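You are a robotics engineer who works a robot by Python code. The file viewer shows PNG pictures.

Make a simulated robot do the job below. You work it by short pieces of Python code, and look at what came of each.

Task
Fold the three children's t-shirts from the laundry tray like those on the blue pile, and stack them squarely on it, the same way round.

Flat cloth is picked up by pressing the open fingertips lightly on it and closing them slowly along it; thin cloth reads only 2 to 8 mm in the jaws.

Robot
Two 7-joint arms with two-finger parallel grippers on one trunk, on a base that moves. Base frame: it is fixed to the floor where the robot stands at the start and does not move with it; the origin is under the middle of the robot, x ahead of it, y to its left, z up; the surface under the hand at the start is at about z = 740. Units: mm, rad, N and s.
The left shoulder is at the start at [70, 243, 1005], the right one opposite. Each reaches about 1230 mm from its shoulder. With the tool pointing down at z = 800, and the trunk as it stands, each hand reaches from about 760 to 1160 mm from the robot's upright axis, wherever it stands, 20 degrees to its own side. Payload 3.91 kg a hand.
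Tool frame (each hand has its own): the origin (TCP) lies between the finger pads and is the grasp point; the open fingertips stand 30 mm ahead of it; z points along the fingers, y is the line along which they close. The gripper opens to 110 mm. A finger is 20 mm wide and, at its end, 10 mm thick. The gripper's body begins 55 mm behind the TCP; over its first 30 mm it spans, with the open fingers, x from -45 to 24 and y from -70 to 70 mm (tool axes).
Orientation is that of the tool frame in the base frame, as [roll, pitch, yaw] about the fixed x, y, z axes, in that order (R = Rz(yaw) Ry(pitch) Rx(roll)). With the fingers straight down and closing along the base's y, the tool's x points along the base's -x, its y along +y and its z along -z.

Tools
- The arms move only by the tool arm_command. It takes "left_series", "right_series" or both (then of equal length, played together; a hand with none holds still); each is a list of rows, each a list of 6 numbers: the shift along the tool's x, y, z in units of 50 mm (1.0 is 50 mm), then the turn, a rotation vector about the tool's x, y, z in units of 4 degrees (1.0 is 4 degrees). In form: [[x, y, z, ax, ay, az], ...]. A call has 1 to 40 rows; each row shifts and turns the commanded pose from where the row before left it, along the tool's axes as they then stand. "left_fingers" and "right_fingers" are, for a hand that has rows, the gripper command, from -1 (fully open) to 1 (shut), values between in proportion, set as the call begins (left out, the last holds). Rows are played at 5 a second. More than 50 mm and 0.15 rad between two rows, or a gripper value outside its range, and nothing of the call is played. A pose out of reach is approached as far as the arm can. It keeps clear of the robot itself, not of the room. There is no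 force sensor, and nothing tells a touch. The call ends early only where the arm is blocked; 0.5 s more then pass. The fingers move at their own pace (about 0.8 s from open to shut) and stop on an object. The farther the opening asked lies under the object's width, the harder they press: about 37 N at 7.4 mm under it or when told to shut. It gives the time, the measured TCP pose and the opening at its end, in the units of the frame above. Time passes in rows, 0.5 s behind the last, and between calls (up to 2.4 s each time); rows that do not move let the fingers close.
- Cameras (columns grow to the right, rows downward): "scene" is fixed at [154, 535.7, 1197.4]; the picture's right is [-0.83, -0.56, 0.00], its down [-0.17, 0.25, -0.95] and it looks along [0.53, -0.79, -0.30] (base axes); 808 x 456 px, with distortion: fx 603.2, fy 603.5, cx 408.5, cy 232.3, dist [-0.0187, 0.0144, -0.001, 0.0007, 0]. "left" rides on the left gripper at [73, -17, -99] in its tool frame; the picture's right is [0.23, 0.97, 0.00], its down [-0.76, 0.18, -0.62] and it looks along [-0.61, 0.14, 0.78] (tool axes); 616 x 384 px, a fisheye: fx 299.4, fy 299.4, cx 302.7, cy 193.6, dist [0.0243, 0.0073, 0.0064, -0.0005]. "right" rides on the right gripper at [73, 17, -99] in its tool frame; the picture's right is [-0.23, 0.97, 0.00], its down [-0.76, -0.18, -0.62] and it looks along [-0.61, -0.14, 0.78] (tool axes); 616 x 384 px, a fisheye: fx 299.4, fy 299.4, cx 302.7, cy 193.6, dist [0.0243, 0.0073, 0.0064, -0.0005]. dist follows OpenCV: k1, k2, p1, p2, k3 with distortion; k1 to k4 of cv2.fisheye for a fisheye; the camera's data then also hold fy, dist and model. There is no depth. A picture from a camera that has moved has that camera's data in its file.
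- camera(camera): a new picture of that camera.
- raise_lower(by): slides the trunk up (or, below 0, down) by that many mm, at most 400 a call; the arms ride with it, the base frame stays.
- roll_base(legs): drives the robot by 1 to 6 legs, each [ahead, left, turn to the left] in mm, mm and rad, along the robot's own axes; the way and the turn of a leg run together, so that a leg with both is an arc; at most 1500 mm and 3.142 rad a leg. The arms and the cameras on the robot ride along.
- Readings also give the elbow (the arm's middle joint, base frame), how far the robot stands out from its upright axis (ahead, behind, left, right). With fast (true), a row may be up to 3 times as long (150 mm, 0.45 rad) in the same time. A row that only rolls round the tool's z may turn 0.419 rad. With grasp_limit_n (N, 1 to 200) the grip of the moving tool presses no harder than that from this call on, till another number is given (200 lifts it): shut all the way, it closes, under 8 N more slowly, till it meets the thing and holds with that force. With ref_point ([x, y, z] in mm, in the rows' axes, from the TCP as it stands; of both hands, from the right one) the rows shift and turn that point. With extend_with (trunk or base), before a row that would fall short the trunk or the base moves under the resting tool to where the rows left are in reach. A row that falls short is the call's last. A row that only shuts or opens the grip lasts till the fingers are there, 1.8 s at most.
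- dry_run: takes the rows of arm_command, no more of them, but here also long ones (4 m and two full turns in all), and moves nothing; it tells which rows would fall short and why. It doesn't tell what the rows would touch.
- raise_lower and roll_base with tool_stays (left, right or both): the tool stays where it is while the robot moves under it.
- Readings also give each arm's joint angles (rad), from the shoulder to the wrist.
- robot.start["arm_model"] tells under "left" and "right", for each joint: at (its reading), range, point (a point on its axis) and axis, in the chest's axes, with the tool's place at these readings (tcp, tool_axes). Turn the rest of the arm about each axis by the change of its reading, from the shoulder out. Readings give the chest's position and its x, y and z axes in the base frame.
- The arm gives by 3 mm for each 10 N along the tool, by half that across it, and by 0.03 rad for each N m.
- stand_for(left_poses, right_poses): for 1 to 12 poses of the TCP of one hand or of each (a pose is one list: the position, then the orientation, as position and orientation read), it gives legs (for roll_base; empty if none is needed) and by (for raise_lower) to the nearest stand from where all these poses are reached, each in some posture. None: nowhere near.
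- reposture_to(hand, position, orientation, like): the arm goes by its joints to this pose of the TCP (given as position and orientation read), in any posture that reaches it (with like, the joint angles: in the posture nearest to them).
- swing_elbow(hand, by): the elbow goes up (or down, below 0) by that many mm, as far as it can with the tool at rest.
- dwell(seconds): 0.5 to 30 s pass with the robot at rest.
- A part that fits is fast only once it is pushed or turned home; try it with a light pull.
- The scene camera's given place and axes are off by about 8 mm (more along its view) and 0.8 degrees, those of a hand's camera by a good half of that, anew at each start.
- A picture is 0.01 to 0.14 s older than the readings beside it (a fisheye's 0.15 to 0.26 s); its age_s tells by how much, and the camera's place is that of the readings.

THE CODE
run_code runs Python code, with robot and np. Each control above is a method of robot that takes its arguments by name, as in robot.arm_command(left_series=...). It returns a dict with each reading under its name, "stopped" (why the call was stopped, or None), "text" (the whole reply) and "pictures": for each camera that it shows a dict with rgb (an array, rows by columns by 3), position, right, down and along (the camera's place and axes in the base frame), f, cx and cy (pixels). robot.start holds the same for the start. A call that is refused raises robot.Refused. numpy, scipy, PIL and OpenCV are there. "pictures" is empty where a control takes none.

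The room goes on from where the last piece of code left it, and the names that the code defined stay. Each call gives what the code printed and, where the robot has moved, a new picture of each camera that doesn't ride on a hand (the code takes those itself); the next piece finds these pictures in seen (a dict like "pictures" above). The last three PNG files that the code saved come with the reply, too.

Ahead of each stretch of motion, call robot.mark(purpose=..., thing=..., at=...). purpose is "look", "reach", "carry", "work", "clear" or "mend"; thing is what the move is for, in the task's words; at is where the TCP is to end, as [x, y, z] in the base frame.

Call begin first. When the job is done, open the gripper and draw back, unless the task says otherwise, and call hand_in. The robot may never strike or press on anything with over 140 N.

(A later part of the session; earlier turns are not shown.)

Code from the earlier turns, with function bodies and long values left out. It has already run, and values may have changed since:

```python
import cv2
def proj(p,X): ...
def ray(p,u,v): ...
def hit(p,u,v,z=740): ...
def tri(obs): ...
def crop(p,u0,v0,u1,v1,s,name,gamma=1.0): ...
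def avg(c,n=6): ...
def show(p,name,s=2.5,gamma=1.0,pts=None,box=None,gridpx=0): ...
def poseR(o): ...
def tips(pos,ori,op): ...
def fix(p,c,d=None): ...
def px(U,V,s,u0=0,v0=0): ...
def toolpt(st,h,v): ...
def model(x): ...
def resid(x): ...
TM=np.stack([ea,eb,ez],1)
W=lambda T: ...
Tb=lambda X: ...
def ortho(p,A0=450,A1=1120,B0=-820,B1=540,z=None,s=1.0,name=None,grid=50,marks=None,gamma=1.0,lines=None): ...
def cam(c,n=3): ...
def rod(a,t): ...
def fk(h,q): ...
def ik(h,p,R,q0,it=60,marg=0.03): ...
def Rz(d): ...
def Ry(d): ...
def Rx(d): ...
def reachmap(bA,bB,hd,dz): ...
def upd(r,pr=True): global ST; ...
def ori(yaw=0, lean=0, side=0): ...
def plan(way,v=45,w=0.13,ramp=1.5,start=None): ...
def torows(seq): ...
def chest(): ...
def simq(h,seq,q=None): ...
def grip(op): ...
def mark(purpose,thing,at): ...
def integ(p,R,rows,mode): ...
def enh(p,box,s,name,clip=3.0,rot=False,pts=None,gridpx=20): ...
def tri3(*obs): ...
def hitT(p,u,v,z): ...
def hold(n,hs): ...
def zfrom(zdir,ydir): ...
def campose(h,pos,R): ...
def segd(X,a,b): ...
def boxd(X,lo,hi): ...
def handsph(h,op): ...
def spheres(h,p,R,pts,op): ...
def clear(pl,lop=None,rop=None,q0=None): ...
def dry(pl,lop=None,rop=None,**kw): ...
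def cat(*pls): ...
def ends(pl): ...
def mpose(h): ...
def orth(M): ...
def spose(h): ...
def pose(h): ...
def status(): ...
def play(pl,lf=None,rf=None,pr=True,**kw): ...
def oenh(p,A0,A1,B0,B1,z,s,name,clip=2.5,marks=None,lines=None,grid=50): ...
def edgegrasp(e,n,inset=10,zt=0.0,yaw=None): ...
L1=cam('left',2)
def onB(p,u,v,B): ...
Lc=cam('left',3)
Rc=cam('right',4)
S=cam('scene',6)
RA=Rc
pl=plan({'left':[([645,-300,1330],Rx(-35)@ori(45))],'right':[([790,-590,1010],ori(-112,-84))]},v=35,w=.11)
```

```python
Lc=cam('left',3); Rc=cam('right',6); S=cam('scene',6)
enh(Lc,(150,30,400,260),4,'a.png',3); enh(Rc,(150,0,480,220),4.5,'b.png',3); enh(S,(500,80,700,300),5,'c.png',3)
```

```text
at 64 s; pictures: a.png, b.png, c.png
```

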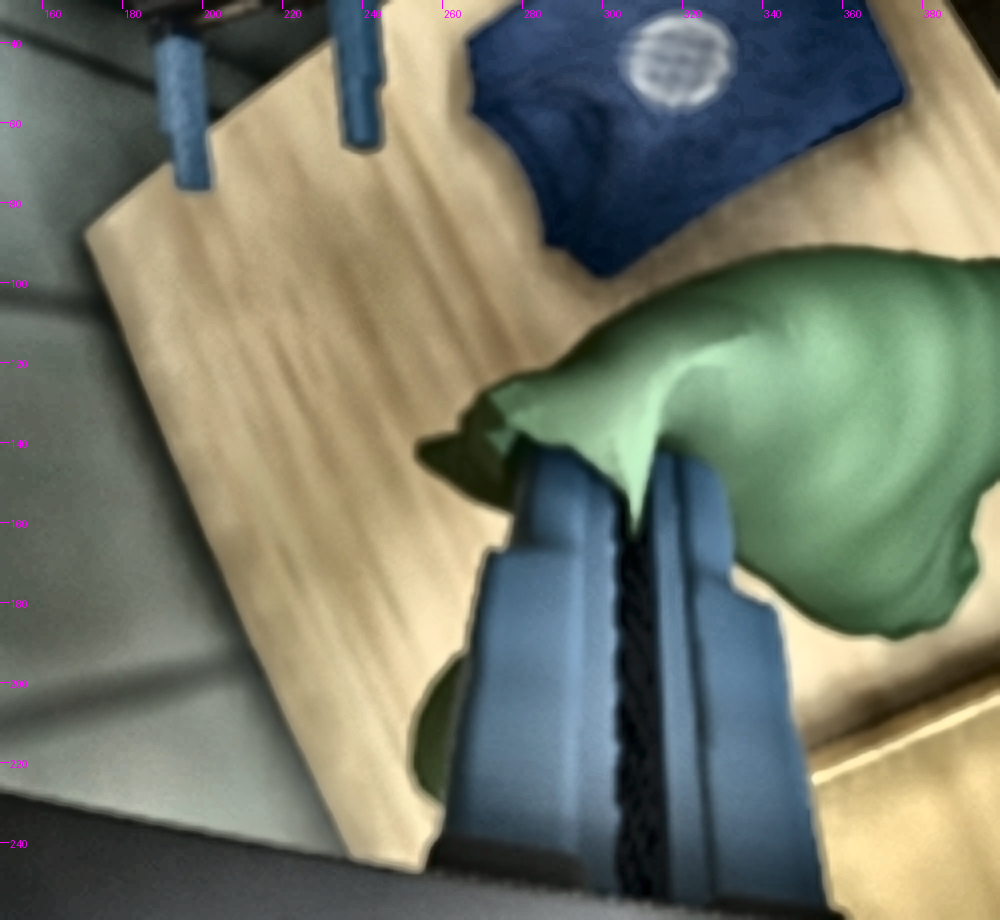

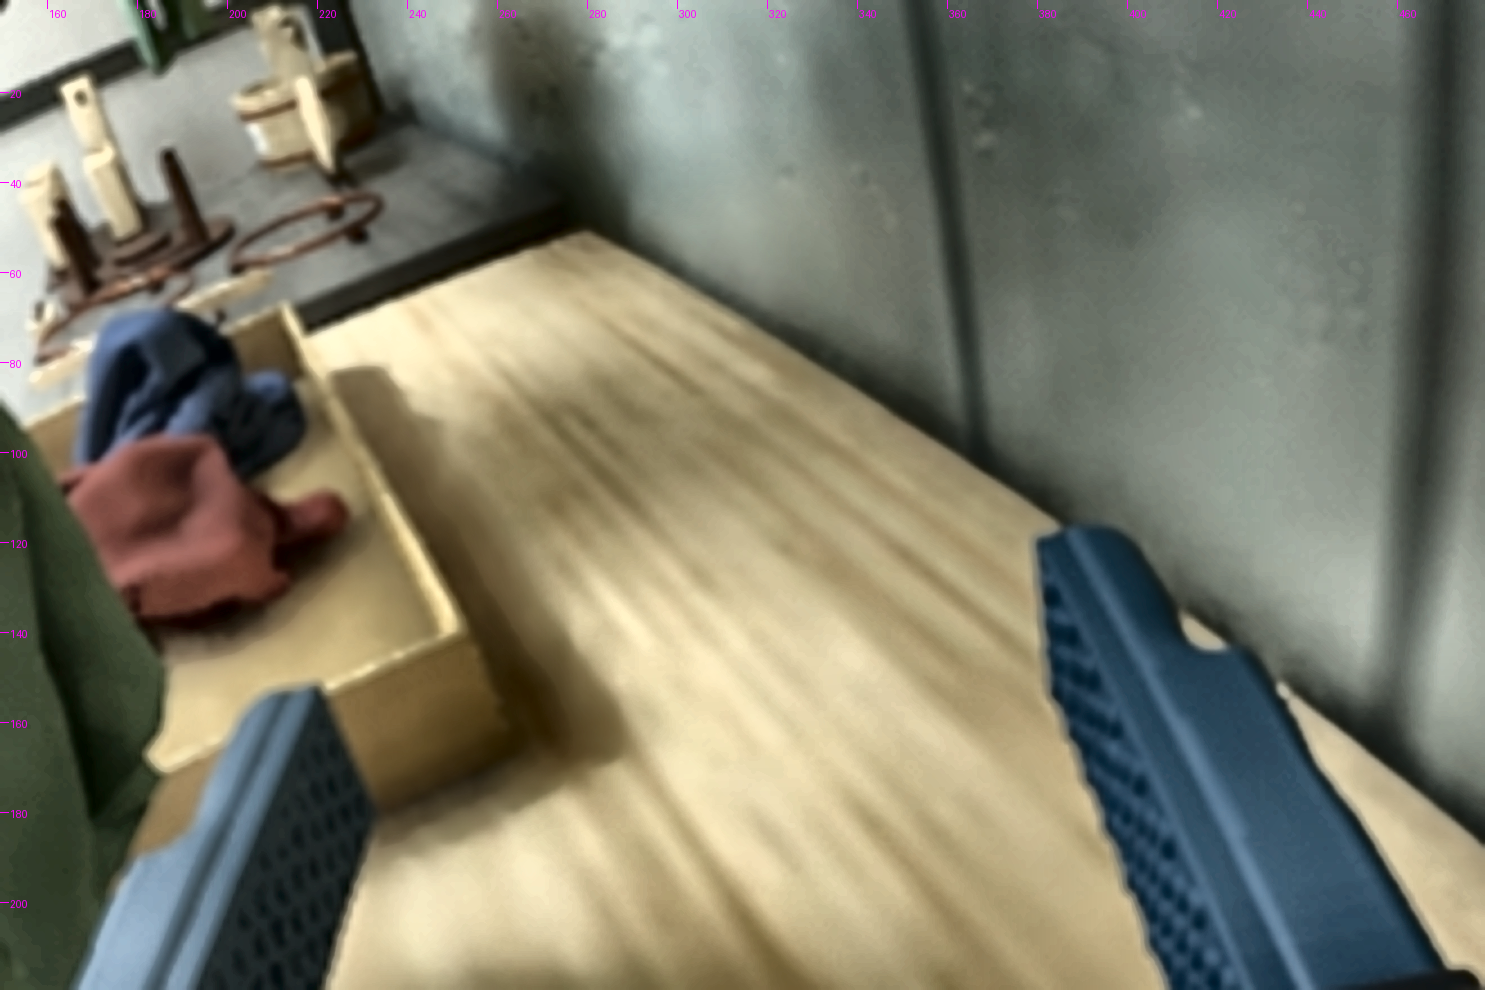

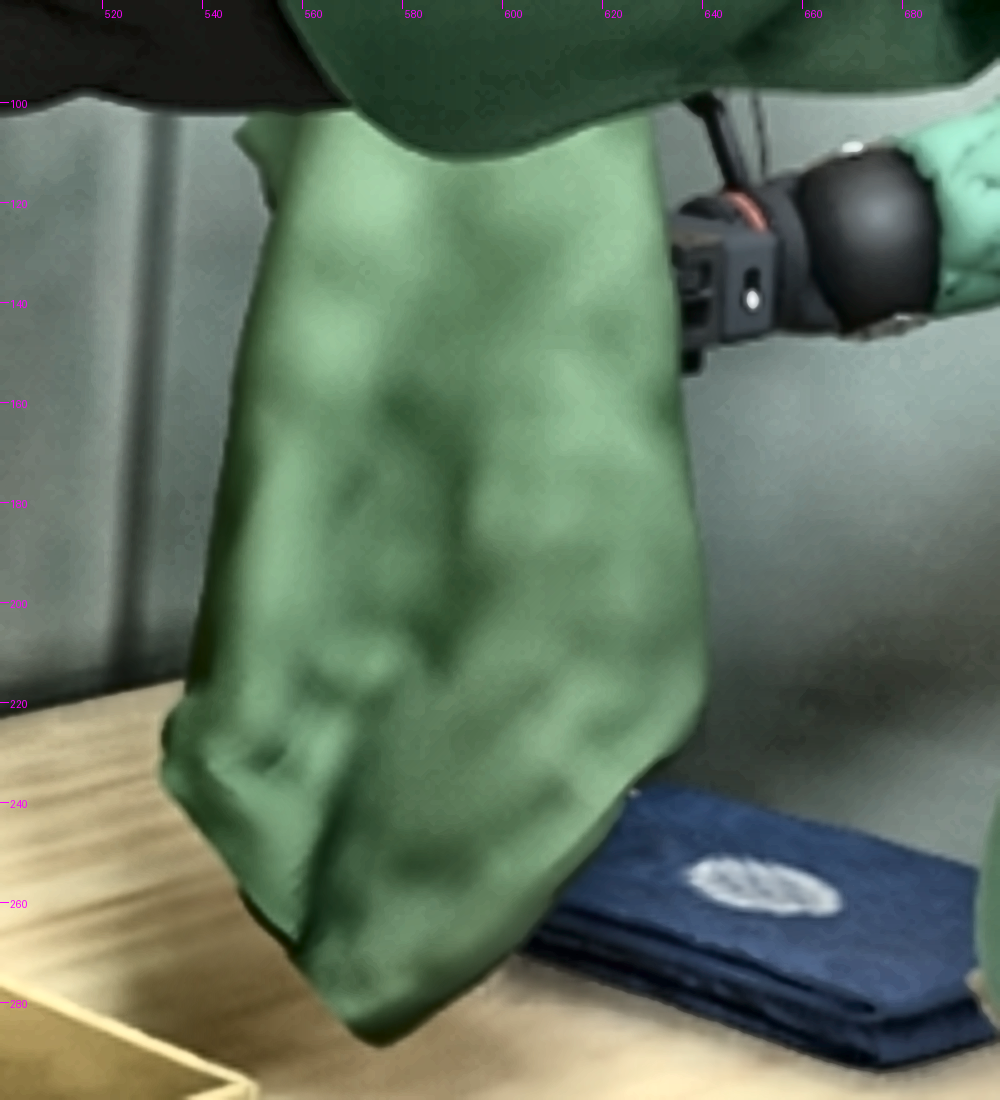

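```python
def pinview(p,center,fov=50,size=900,name=None,clip=2.5,pts=None,up=(0,0,1),aspect=1.0):
    c=W(np.array(center,float)); z=c-p['position']; z/=np.linalg.norm(z); x=np.cross(z,W(np.array(up,float))); x/=np.linalg.norm(x); y=np.cross(z,x)
    f=size/2/np.tan(np.radians(fov/2)); Wd=int(size*aspect)
    q=dict(position=p['position'],right=x,down=y,along=z,f=f,fy=f,cx=Wd/2-.5,cy=size/2-.5,dist=np.zeros(5),model='radial')
    U,V=np.meshgrid(np.arange(Wd),np.arange(size)); X=p['position']+100*(z+((U-q['cx'])/f)[...,None]*x+((V-q['cy'])/f)[...,None]*y)
    uv=proj(p,X).astype(np.float32); q['rgb']=cv2.remap(p['rgb'],uv[...,0],uv[...,1],cv2.INTER_CUBIC)
    if name: enh(q,(0,0,Wd,size),1,name,clip,pts=pts,gridpx=100)
    return q
V1=pinview(Rc,[660,-340,940],60,1000,'a.png',3); V0=pinview(RA,[660,-340,940],60,1000,'b.png',3)
```

```text
at 64 s; pictures: a.png, b.png
```

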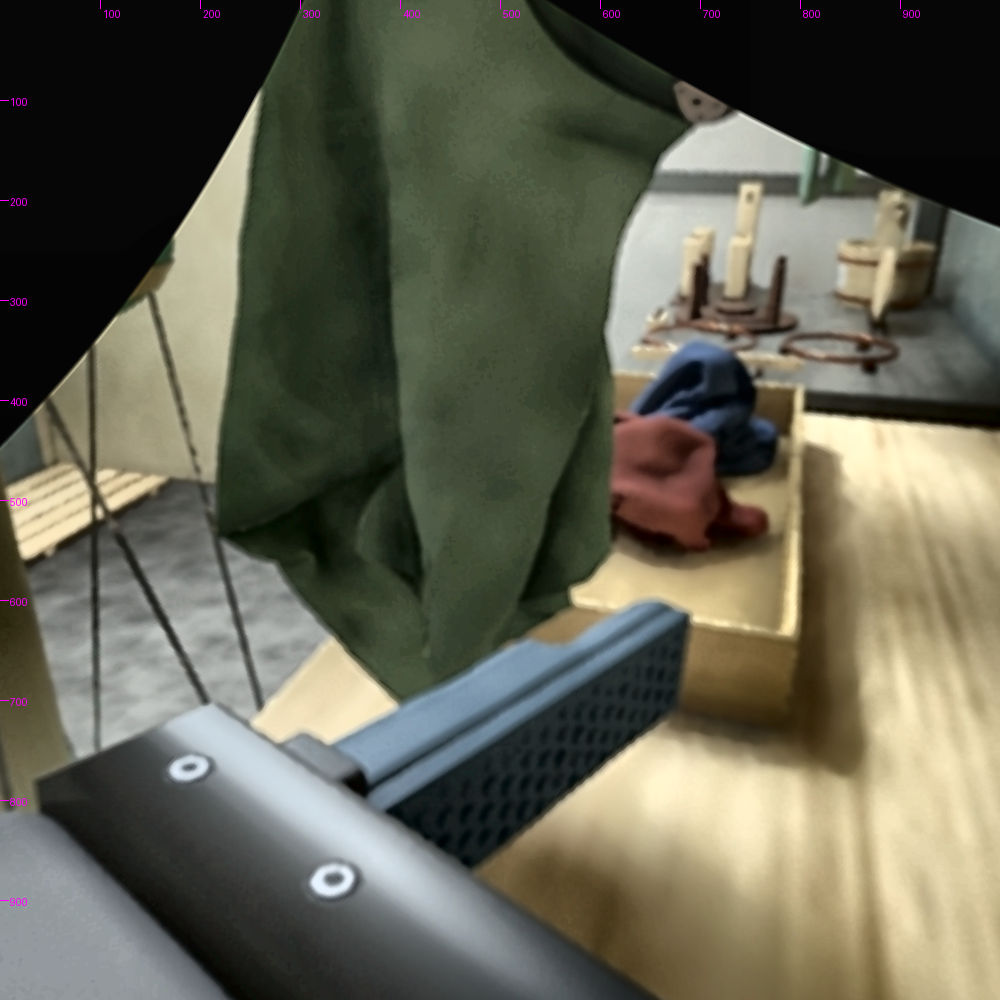

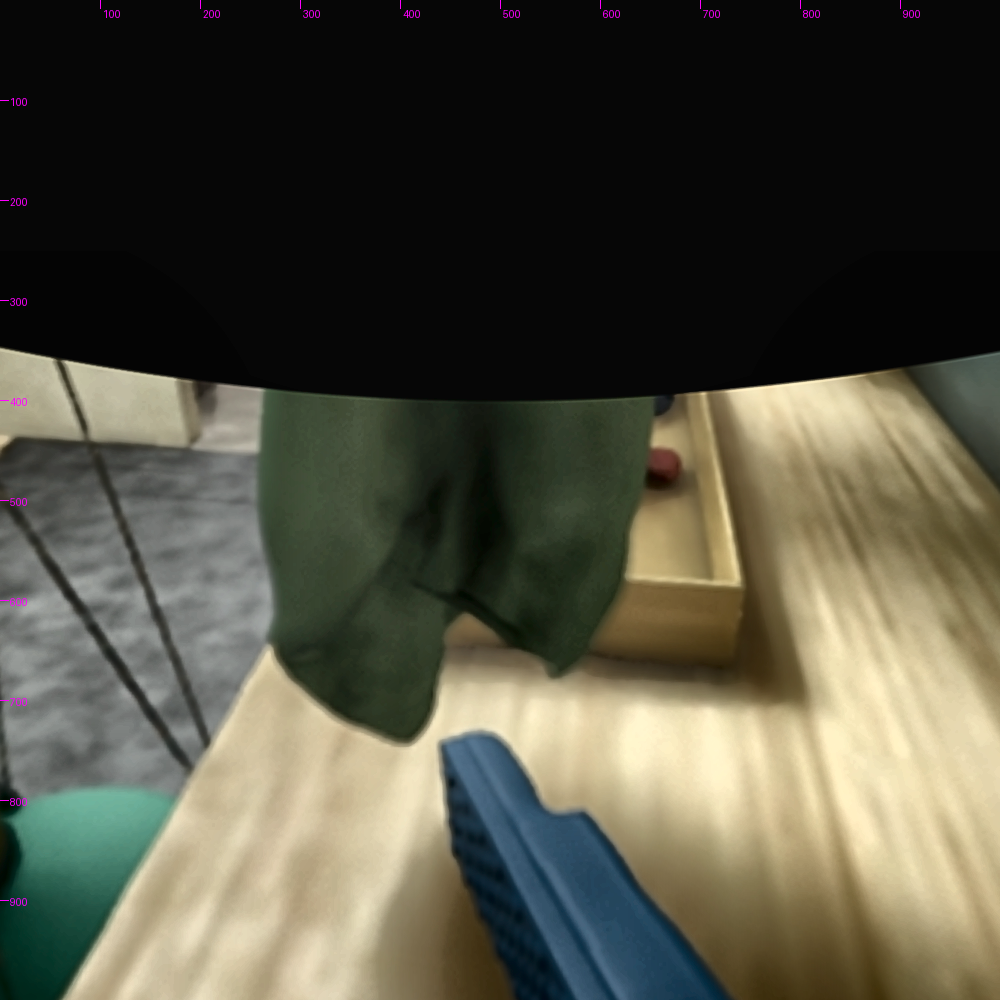

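```python
RB=Rc; SB=S; LB=Lc; poseB=pose('left')
pl=plan({'left':[([590,-310,1330],Rz(-60)@pose('left')[1])],'right':[([700,-570,1000],ori(-72,-90))]},v=30,w=.10)
if dry(pl):
    mark('reach','right shoulder of the green t-shirt',[700,-570,1000])
    play(pl,rf=60)
```

```text
12 rows; ikerr {'left': 0.0, 'right': 0.001} {'l:rail': (24, 12), 'r:rwall': (116, 1)}
  q {'left': [1.3, -0.04, -0.82, 1.84, -1.15, 1.93, -1.46], 'right': [1.31, 1.45, -1.77, 1.75, -0.08, 1.47, -2.01]}
   every row is in reach
t 66.4 stopped None
  left [ 586.9 -310.  1329.1] dev [-3.1  0.  -0.9] [ 0.3 -0.   0.2] open 3.0 elbow [ 681.  163. 1214.] q [ 1.45  0.07 -0.99  1.88 -1.04  1.74 -1.53]
  right [ 697.6 -570.5 1003.9] dev [-2.4 -0.5  3.9] [ 0.  -0.3 -0. ] open 59.7 elbow [ 324. -897. 1232.] q [ 1.38  1.47 -1.84  1.77 -0.08  1.46 -2.03]
at 66 s; pictures: scene
```

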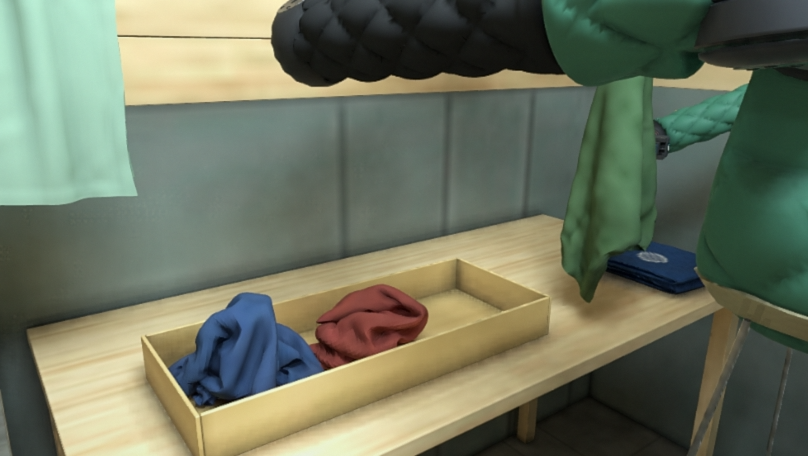

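```python
Lc=cam('left',3); Rc=cam('right',6); S=cam('scene',6)
V2=pinview(Rc,[590,-330,940],60,1000,'a.png',3); enh(Lc,(150,30,450,260),4,'b.png',3); enh(S,(520,80,720,320),4.5,'c.png',3)
```

```text
at 68 s; pictures: a.png, b.png, c.png
```

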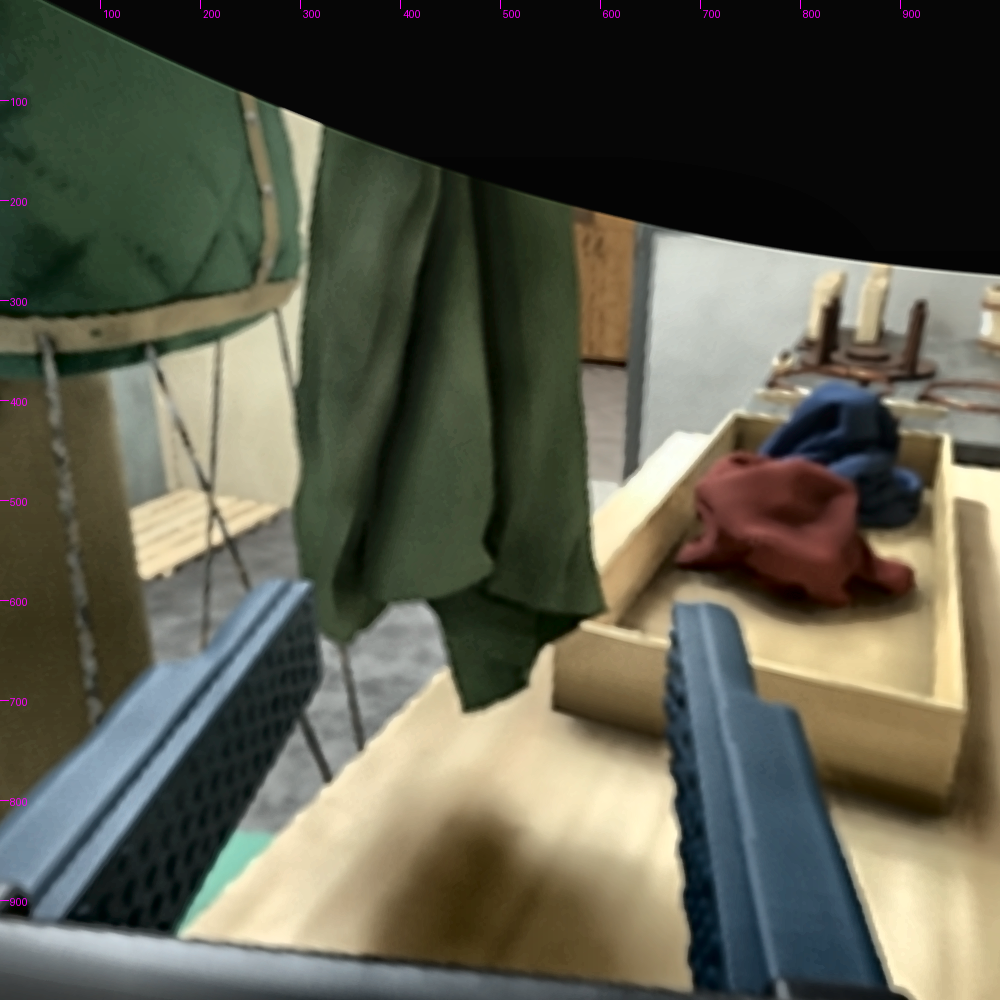

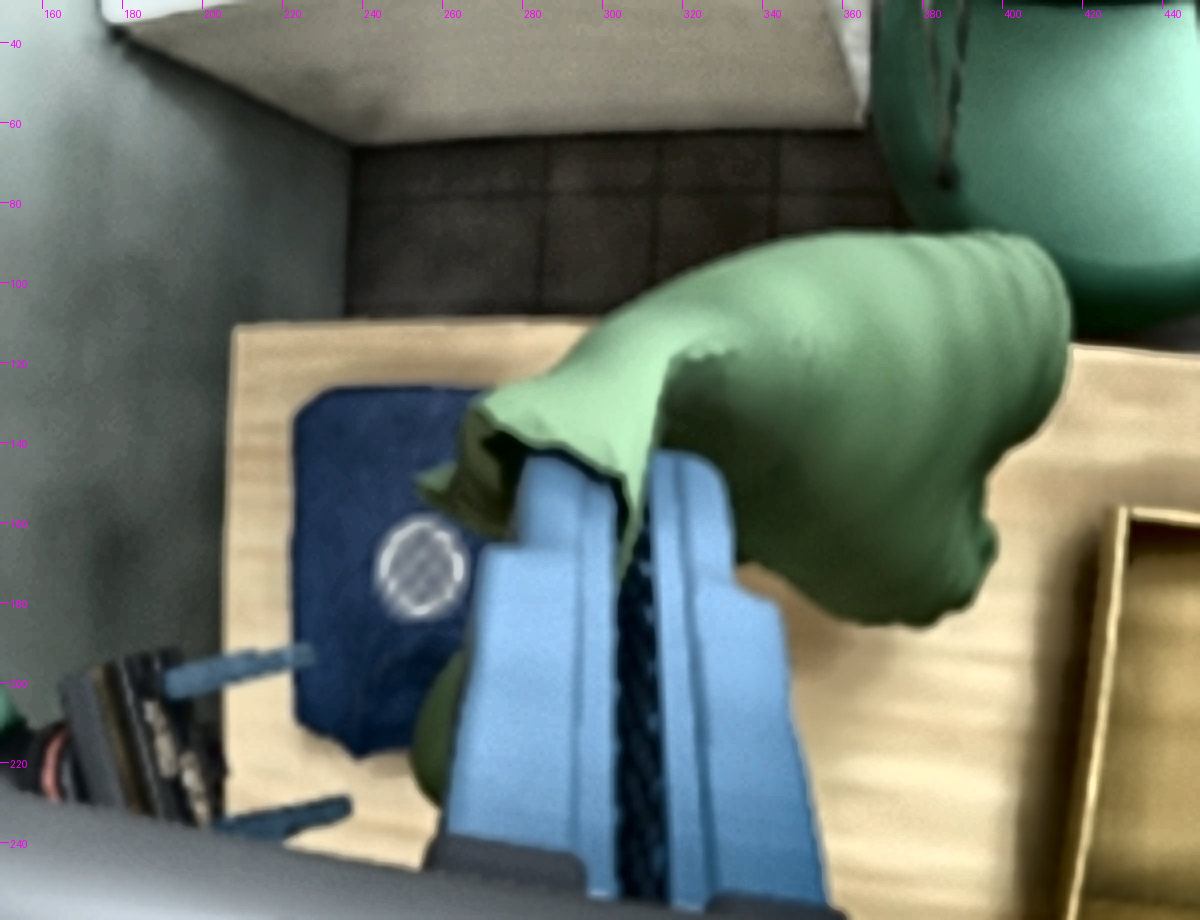

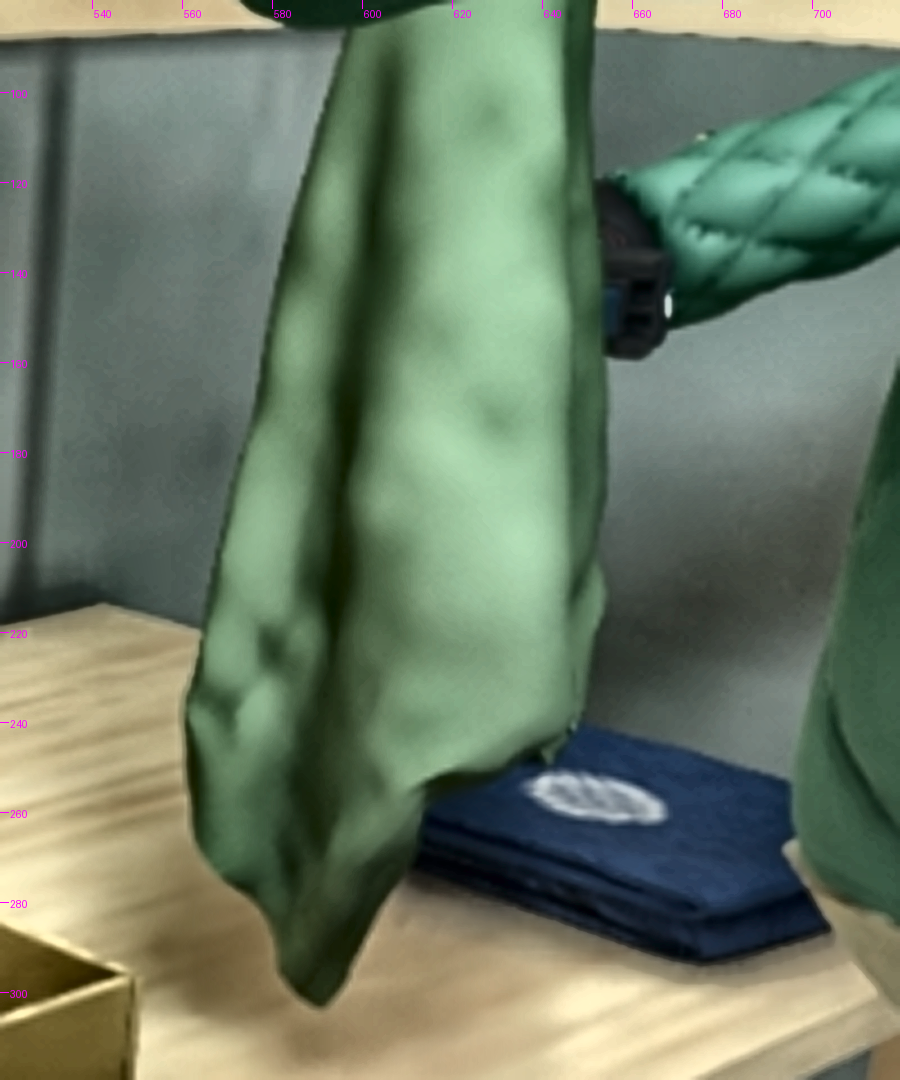

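```python
Lc=cam('left',10); Rc=cam('right',10)
show(Lc,'a.png',9,gamma=.6,box=(240,100,350,200)); V2=pinview(Rc,[590,-330,900],36,1100,'b.png',5)
show(L1,'c.png',4,gamma=.6,box=(200,0,460,260))
```

```text
at 68 s; pictures: a.png, b.png, c.png
```

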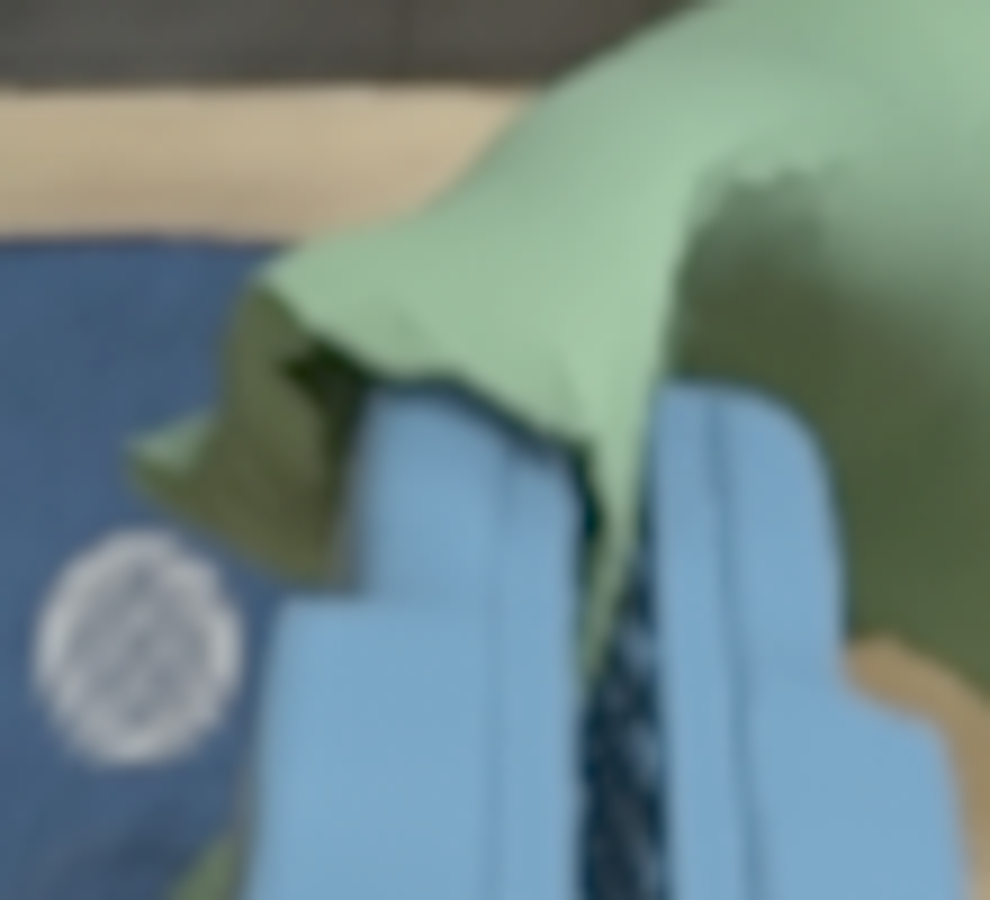

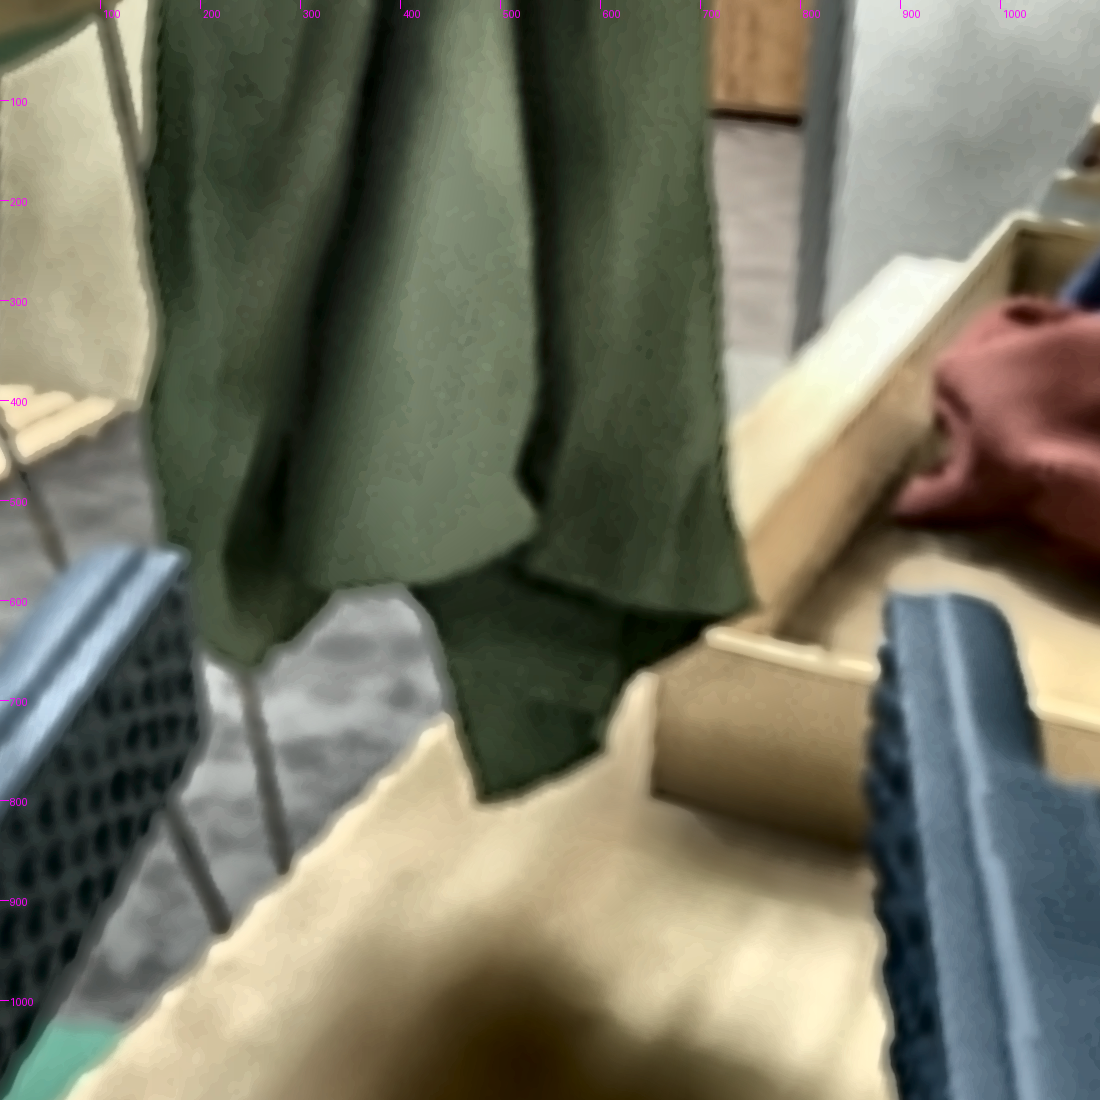

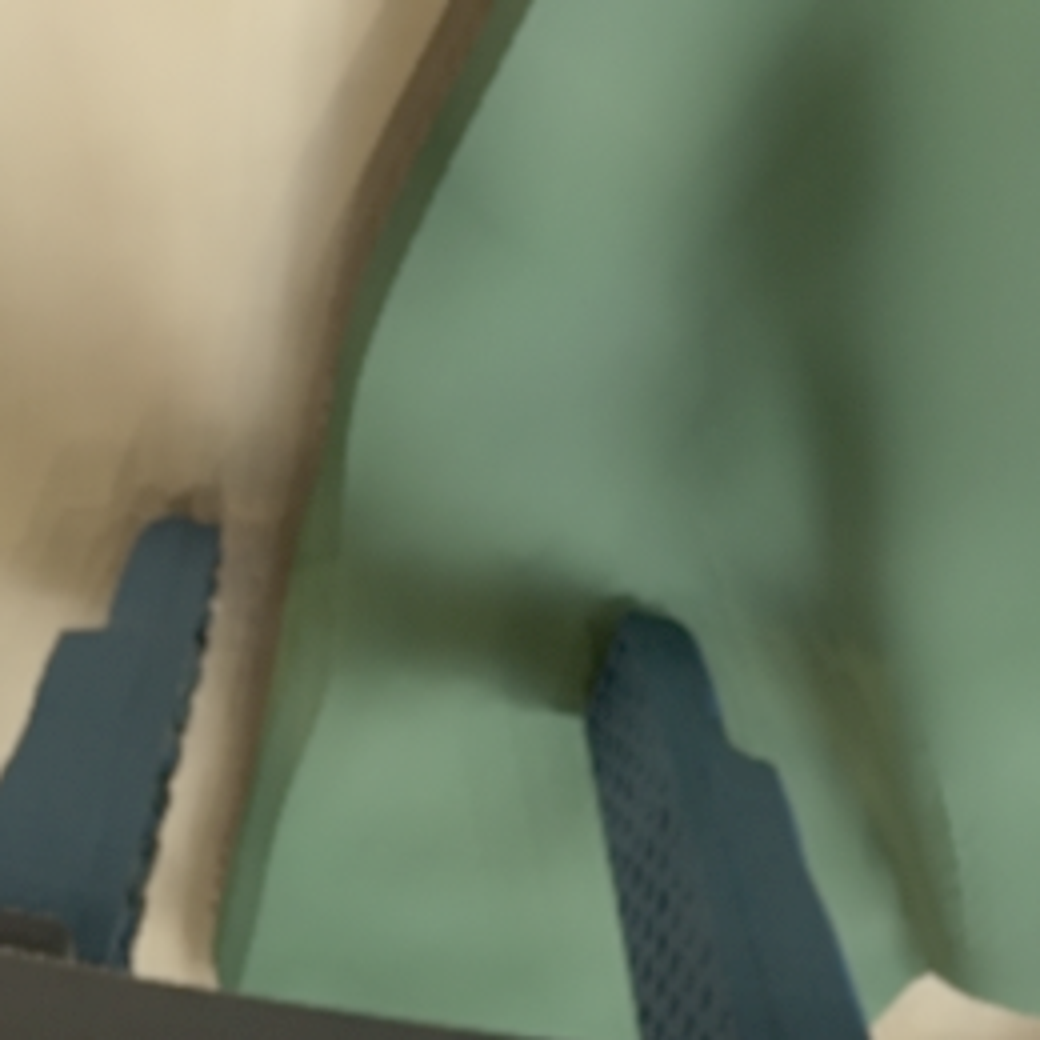

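```python
RC=Rc; SC=S; V2=pinview(RC,[590,-330,900],36,1100)
print('tongue',tri3((S,641,249),(V2,245,665)),'low',tri3((S,590,303),(V2,485,800)),tri3((S,578,280),(V2,600,750)),'corner',tri3((S,561,237),(V2,755,605)),tri3((S,563,268),(V2,650,675)))
pl=plan({'right':[([700,-570,1075],ori(-72,-114))]},v=30,w=.10)
if dry(pl):
    mark('look','neck of the green t-shirt',[700,-570,1075])
    play(pl)
    Rc=cam('right',8); V3=pinview(Rc,[590,-330,1090],70,1100,'a.png',4)
```

```text
tongue (array([ 523.3, -366.3,  871. ]), array([1.6, 1.6])) low (array([ 545.8, -275.9,  783.5]), array([2.7, 2.7])) (array([ 582.6, -281.1,  813.6]), array([0.4, 0.4])) corner (array([ 631.7, -290.4,  876.8]), array([2.6, 2.6])) (array([ 595.7, -262.1,  833.6]), array([5.4, 5.4]))
6 rows; ikerr {'left': 0.001, 'right': 0.001} {}
  q {'right': [1.34, 1.45, -1.83, 1.78, 0.3, 1.63, -2.05]}
   every row is in reach
t 69.5 stopped None
  left [ 586.4 -309.7 1329.4] dev [-3.6  0.3 -0.6] [ 0.3 -0.   0.2] open 3.0 elbow [ 681.  163. 1214.] q [ 1.45  0.07 -0.99  1.88 -1.04  1.74 -1.53]
  right [ 697.8 -569.4 1076.8] dev [-2.2  0.6  1.8] [ 0.1 -0.1 -0.1] open 59.7 elbow [ 327. -898. 1228.] q [ 1.32  1.47 -1.79  1.8   0.29  1.62 -2.05]
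at 70 s; pictures: scene, a.png
```

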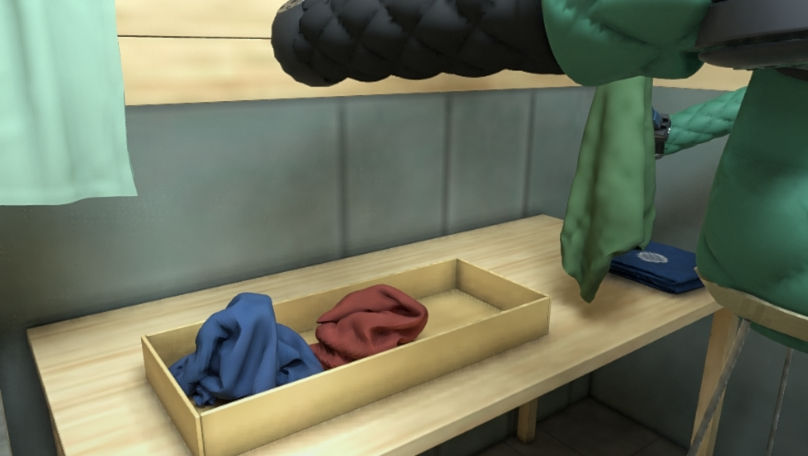

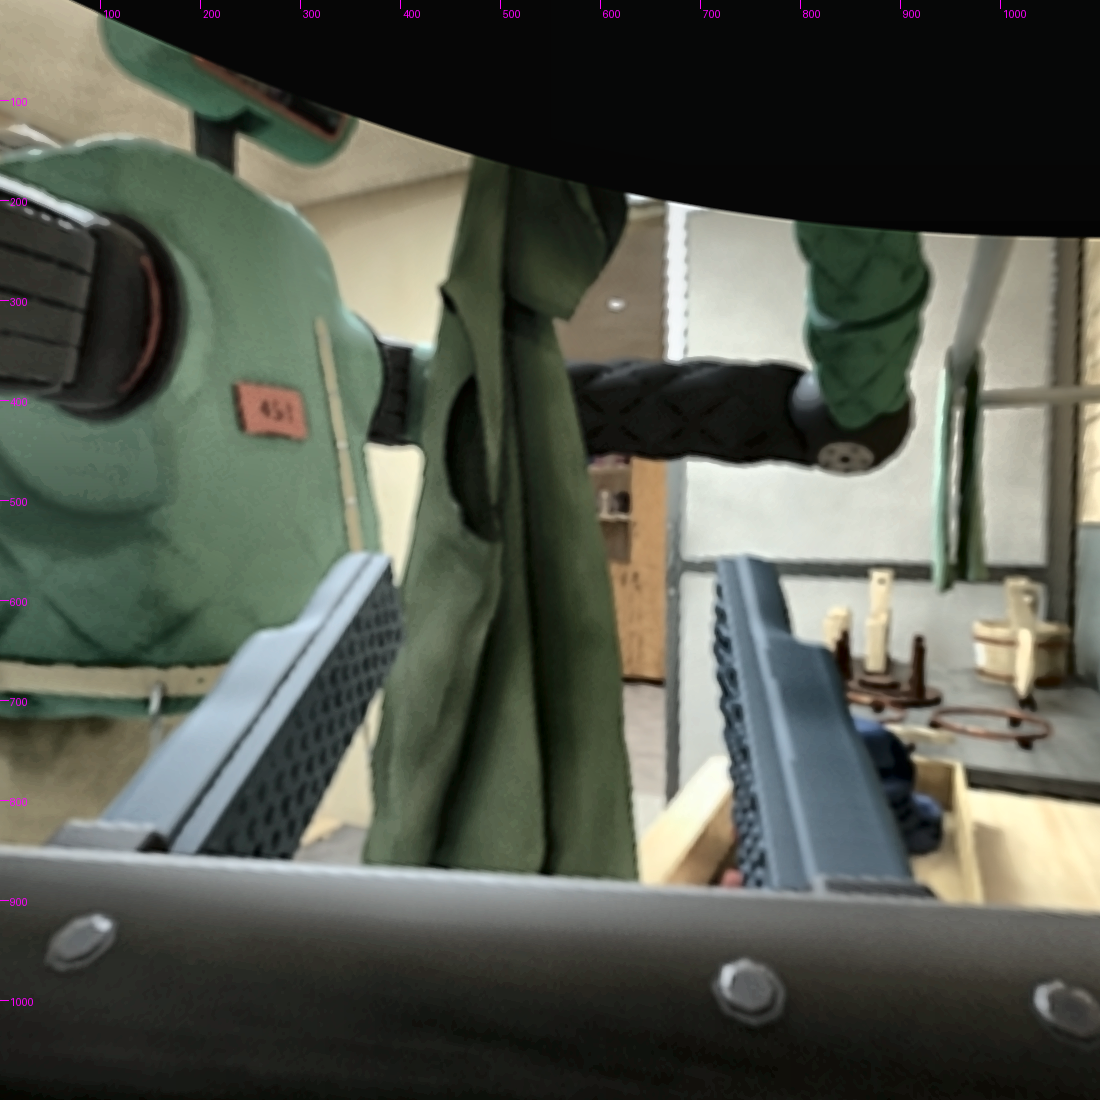

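```python
def moved(p,poseOld,poseNew):
    # camera p as if it had ridden with the left hand from poseOld to poseNew
    (p0,R0_),(p1,R1_)=poseOld,poseNew; D=TM@R1_@R0_.T@TM.T; q=dict(p)
    q['position']=W(p1)+D@(p['position']-W(p0))
    for k in('right','down','along'): q[k]=D@p[k]
    return q
Rc=cam('right',12)
V3=pinview(Rc,[585,-395,1140],26,1000,'a.png',4)
RBm=moved(RB,poseB,pose('left'))
V1=pinview(RBm,[585,-395,1140],40,1000,None)
V3w=pinview(Rc,[590,-330,1090],70,1100)
a=tri3((V3w,443,285),(Lc,269,131)); b=tri3((V3w,497,538),(Lc,254,151)); print(a,b)
enh(V1,(0,0,1000,1000),1,'b.png',4,pts=[a[0],b[0]],gridpx=100)
```

```text
(array([ 556.5, -377.8, 1210.8]), array([2.9, 2.9])) (array([ 594.1, -436.1, 1102.3]), array([22.5, 22.5]))
at 70 s; pictures: a.png, b.png
```

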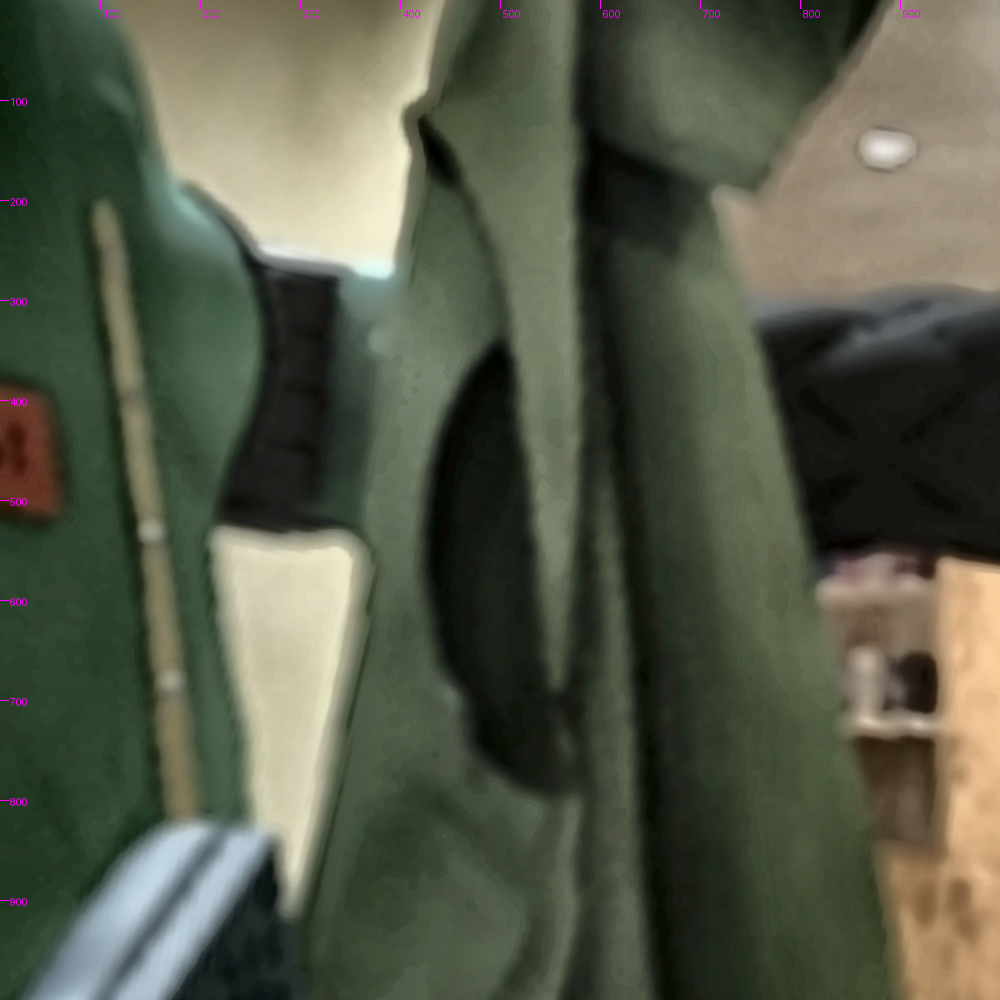

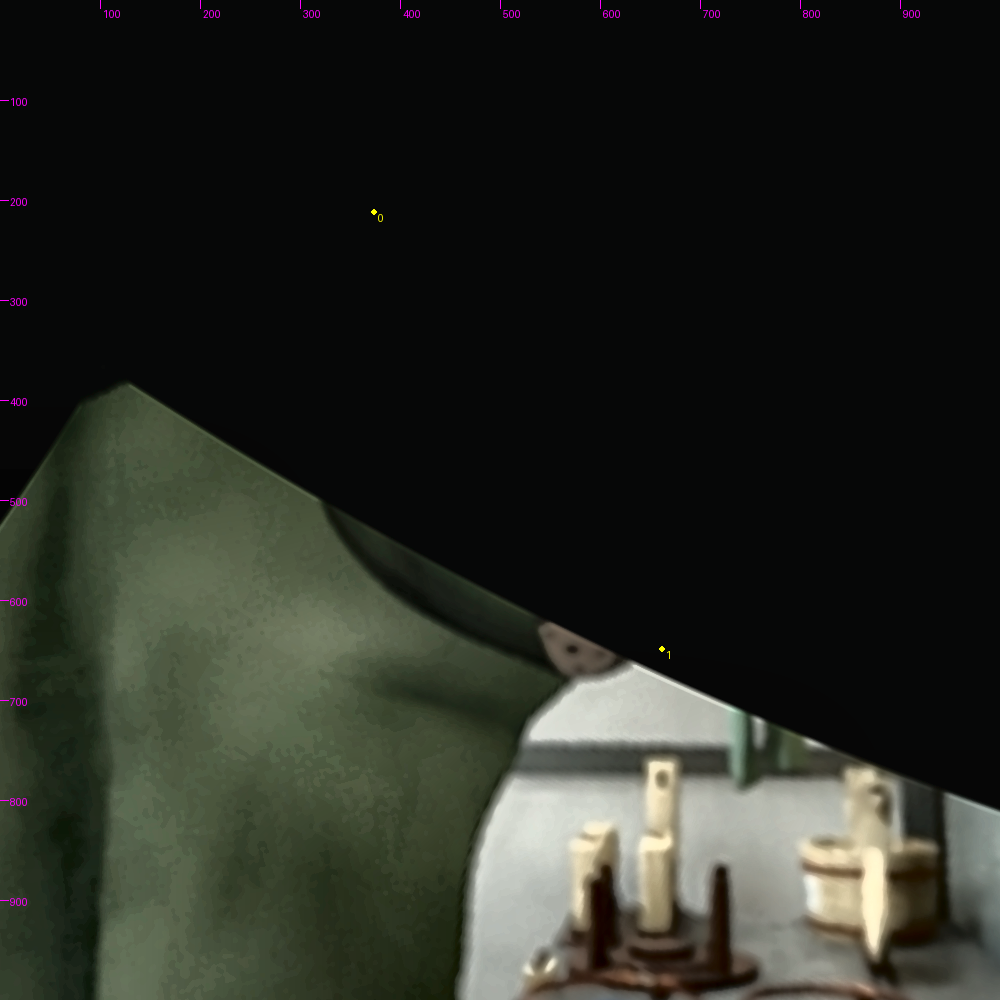

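```python
RD_=Rc
pl=plan({'right':[([615,-490,1255],ori(-72,-95))]},v=42,w=.11)
if dry(pl,rop=45):
    mark('reach','shoulder of the green t-shirt',[615,-490,1255])
    play(pl,rf=45)
    Rc=cam('right',8); Lc=cam('left',8); V4=pinview(Rc,[570,-350,1250],55,1000,'a.png',3); V5=pinview(Lc,[570,-345,1270],50,1000,'b.png',3,up=(1,0,0))
```

```text
7 rows; ikerr {'left': 0.001, 'right': 0.001} {'r:rwall': (117, 7)}
  q {'right': [1.54, 1.64, -1.58, 2.15, 0.08, 1.29, -1.63]}
   every row is in reach
t 71.6 stopped None
  left [ 586.5 -309.8 1328.8] dev [-3.5  0.2 -1.2] [ 0.3 -0.   0.2] open 3.0 elbow [ 681.  168. 1209.] q [ 1.45  0.07 -0.98  1.87 -1.04  1.74 -1.53]
  right [ 611.9 -488.3 1255.9] dev [-3.1  1.7  0.9] [ 0.2 -0.2 -0.2] open 44.6 elbow [ 228. -915. 1260.] q [ 1.48  1.66 -1.51  2.17  0.09  1.28 -1.63]
at 73 s; pictures: scene, a.png, b.png
```

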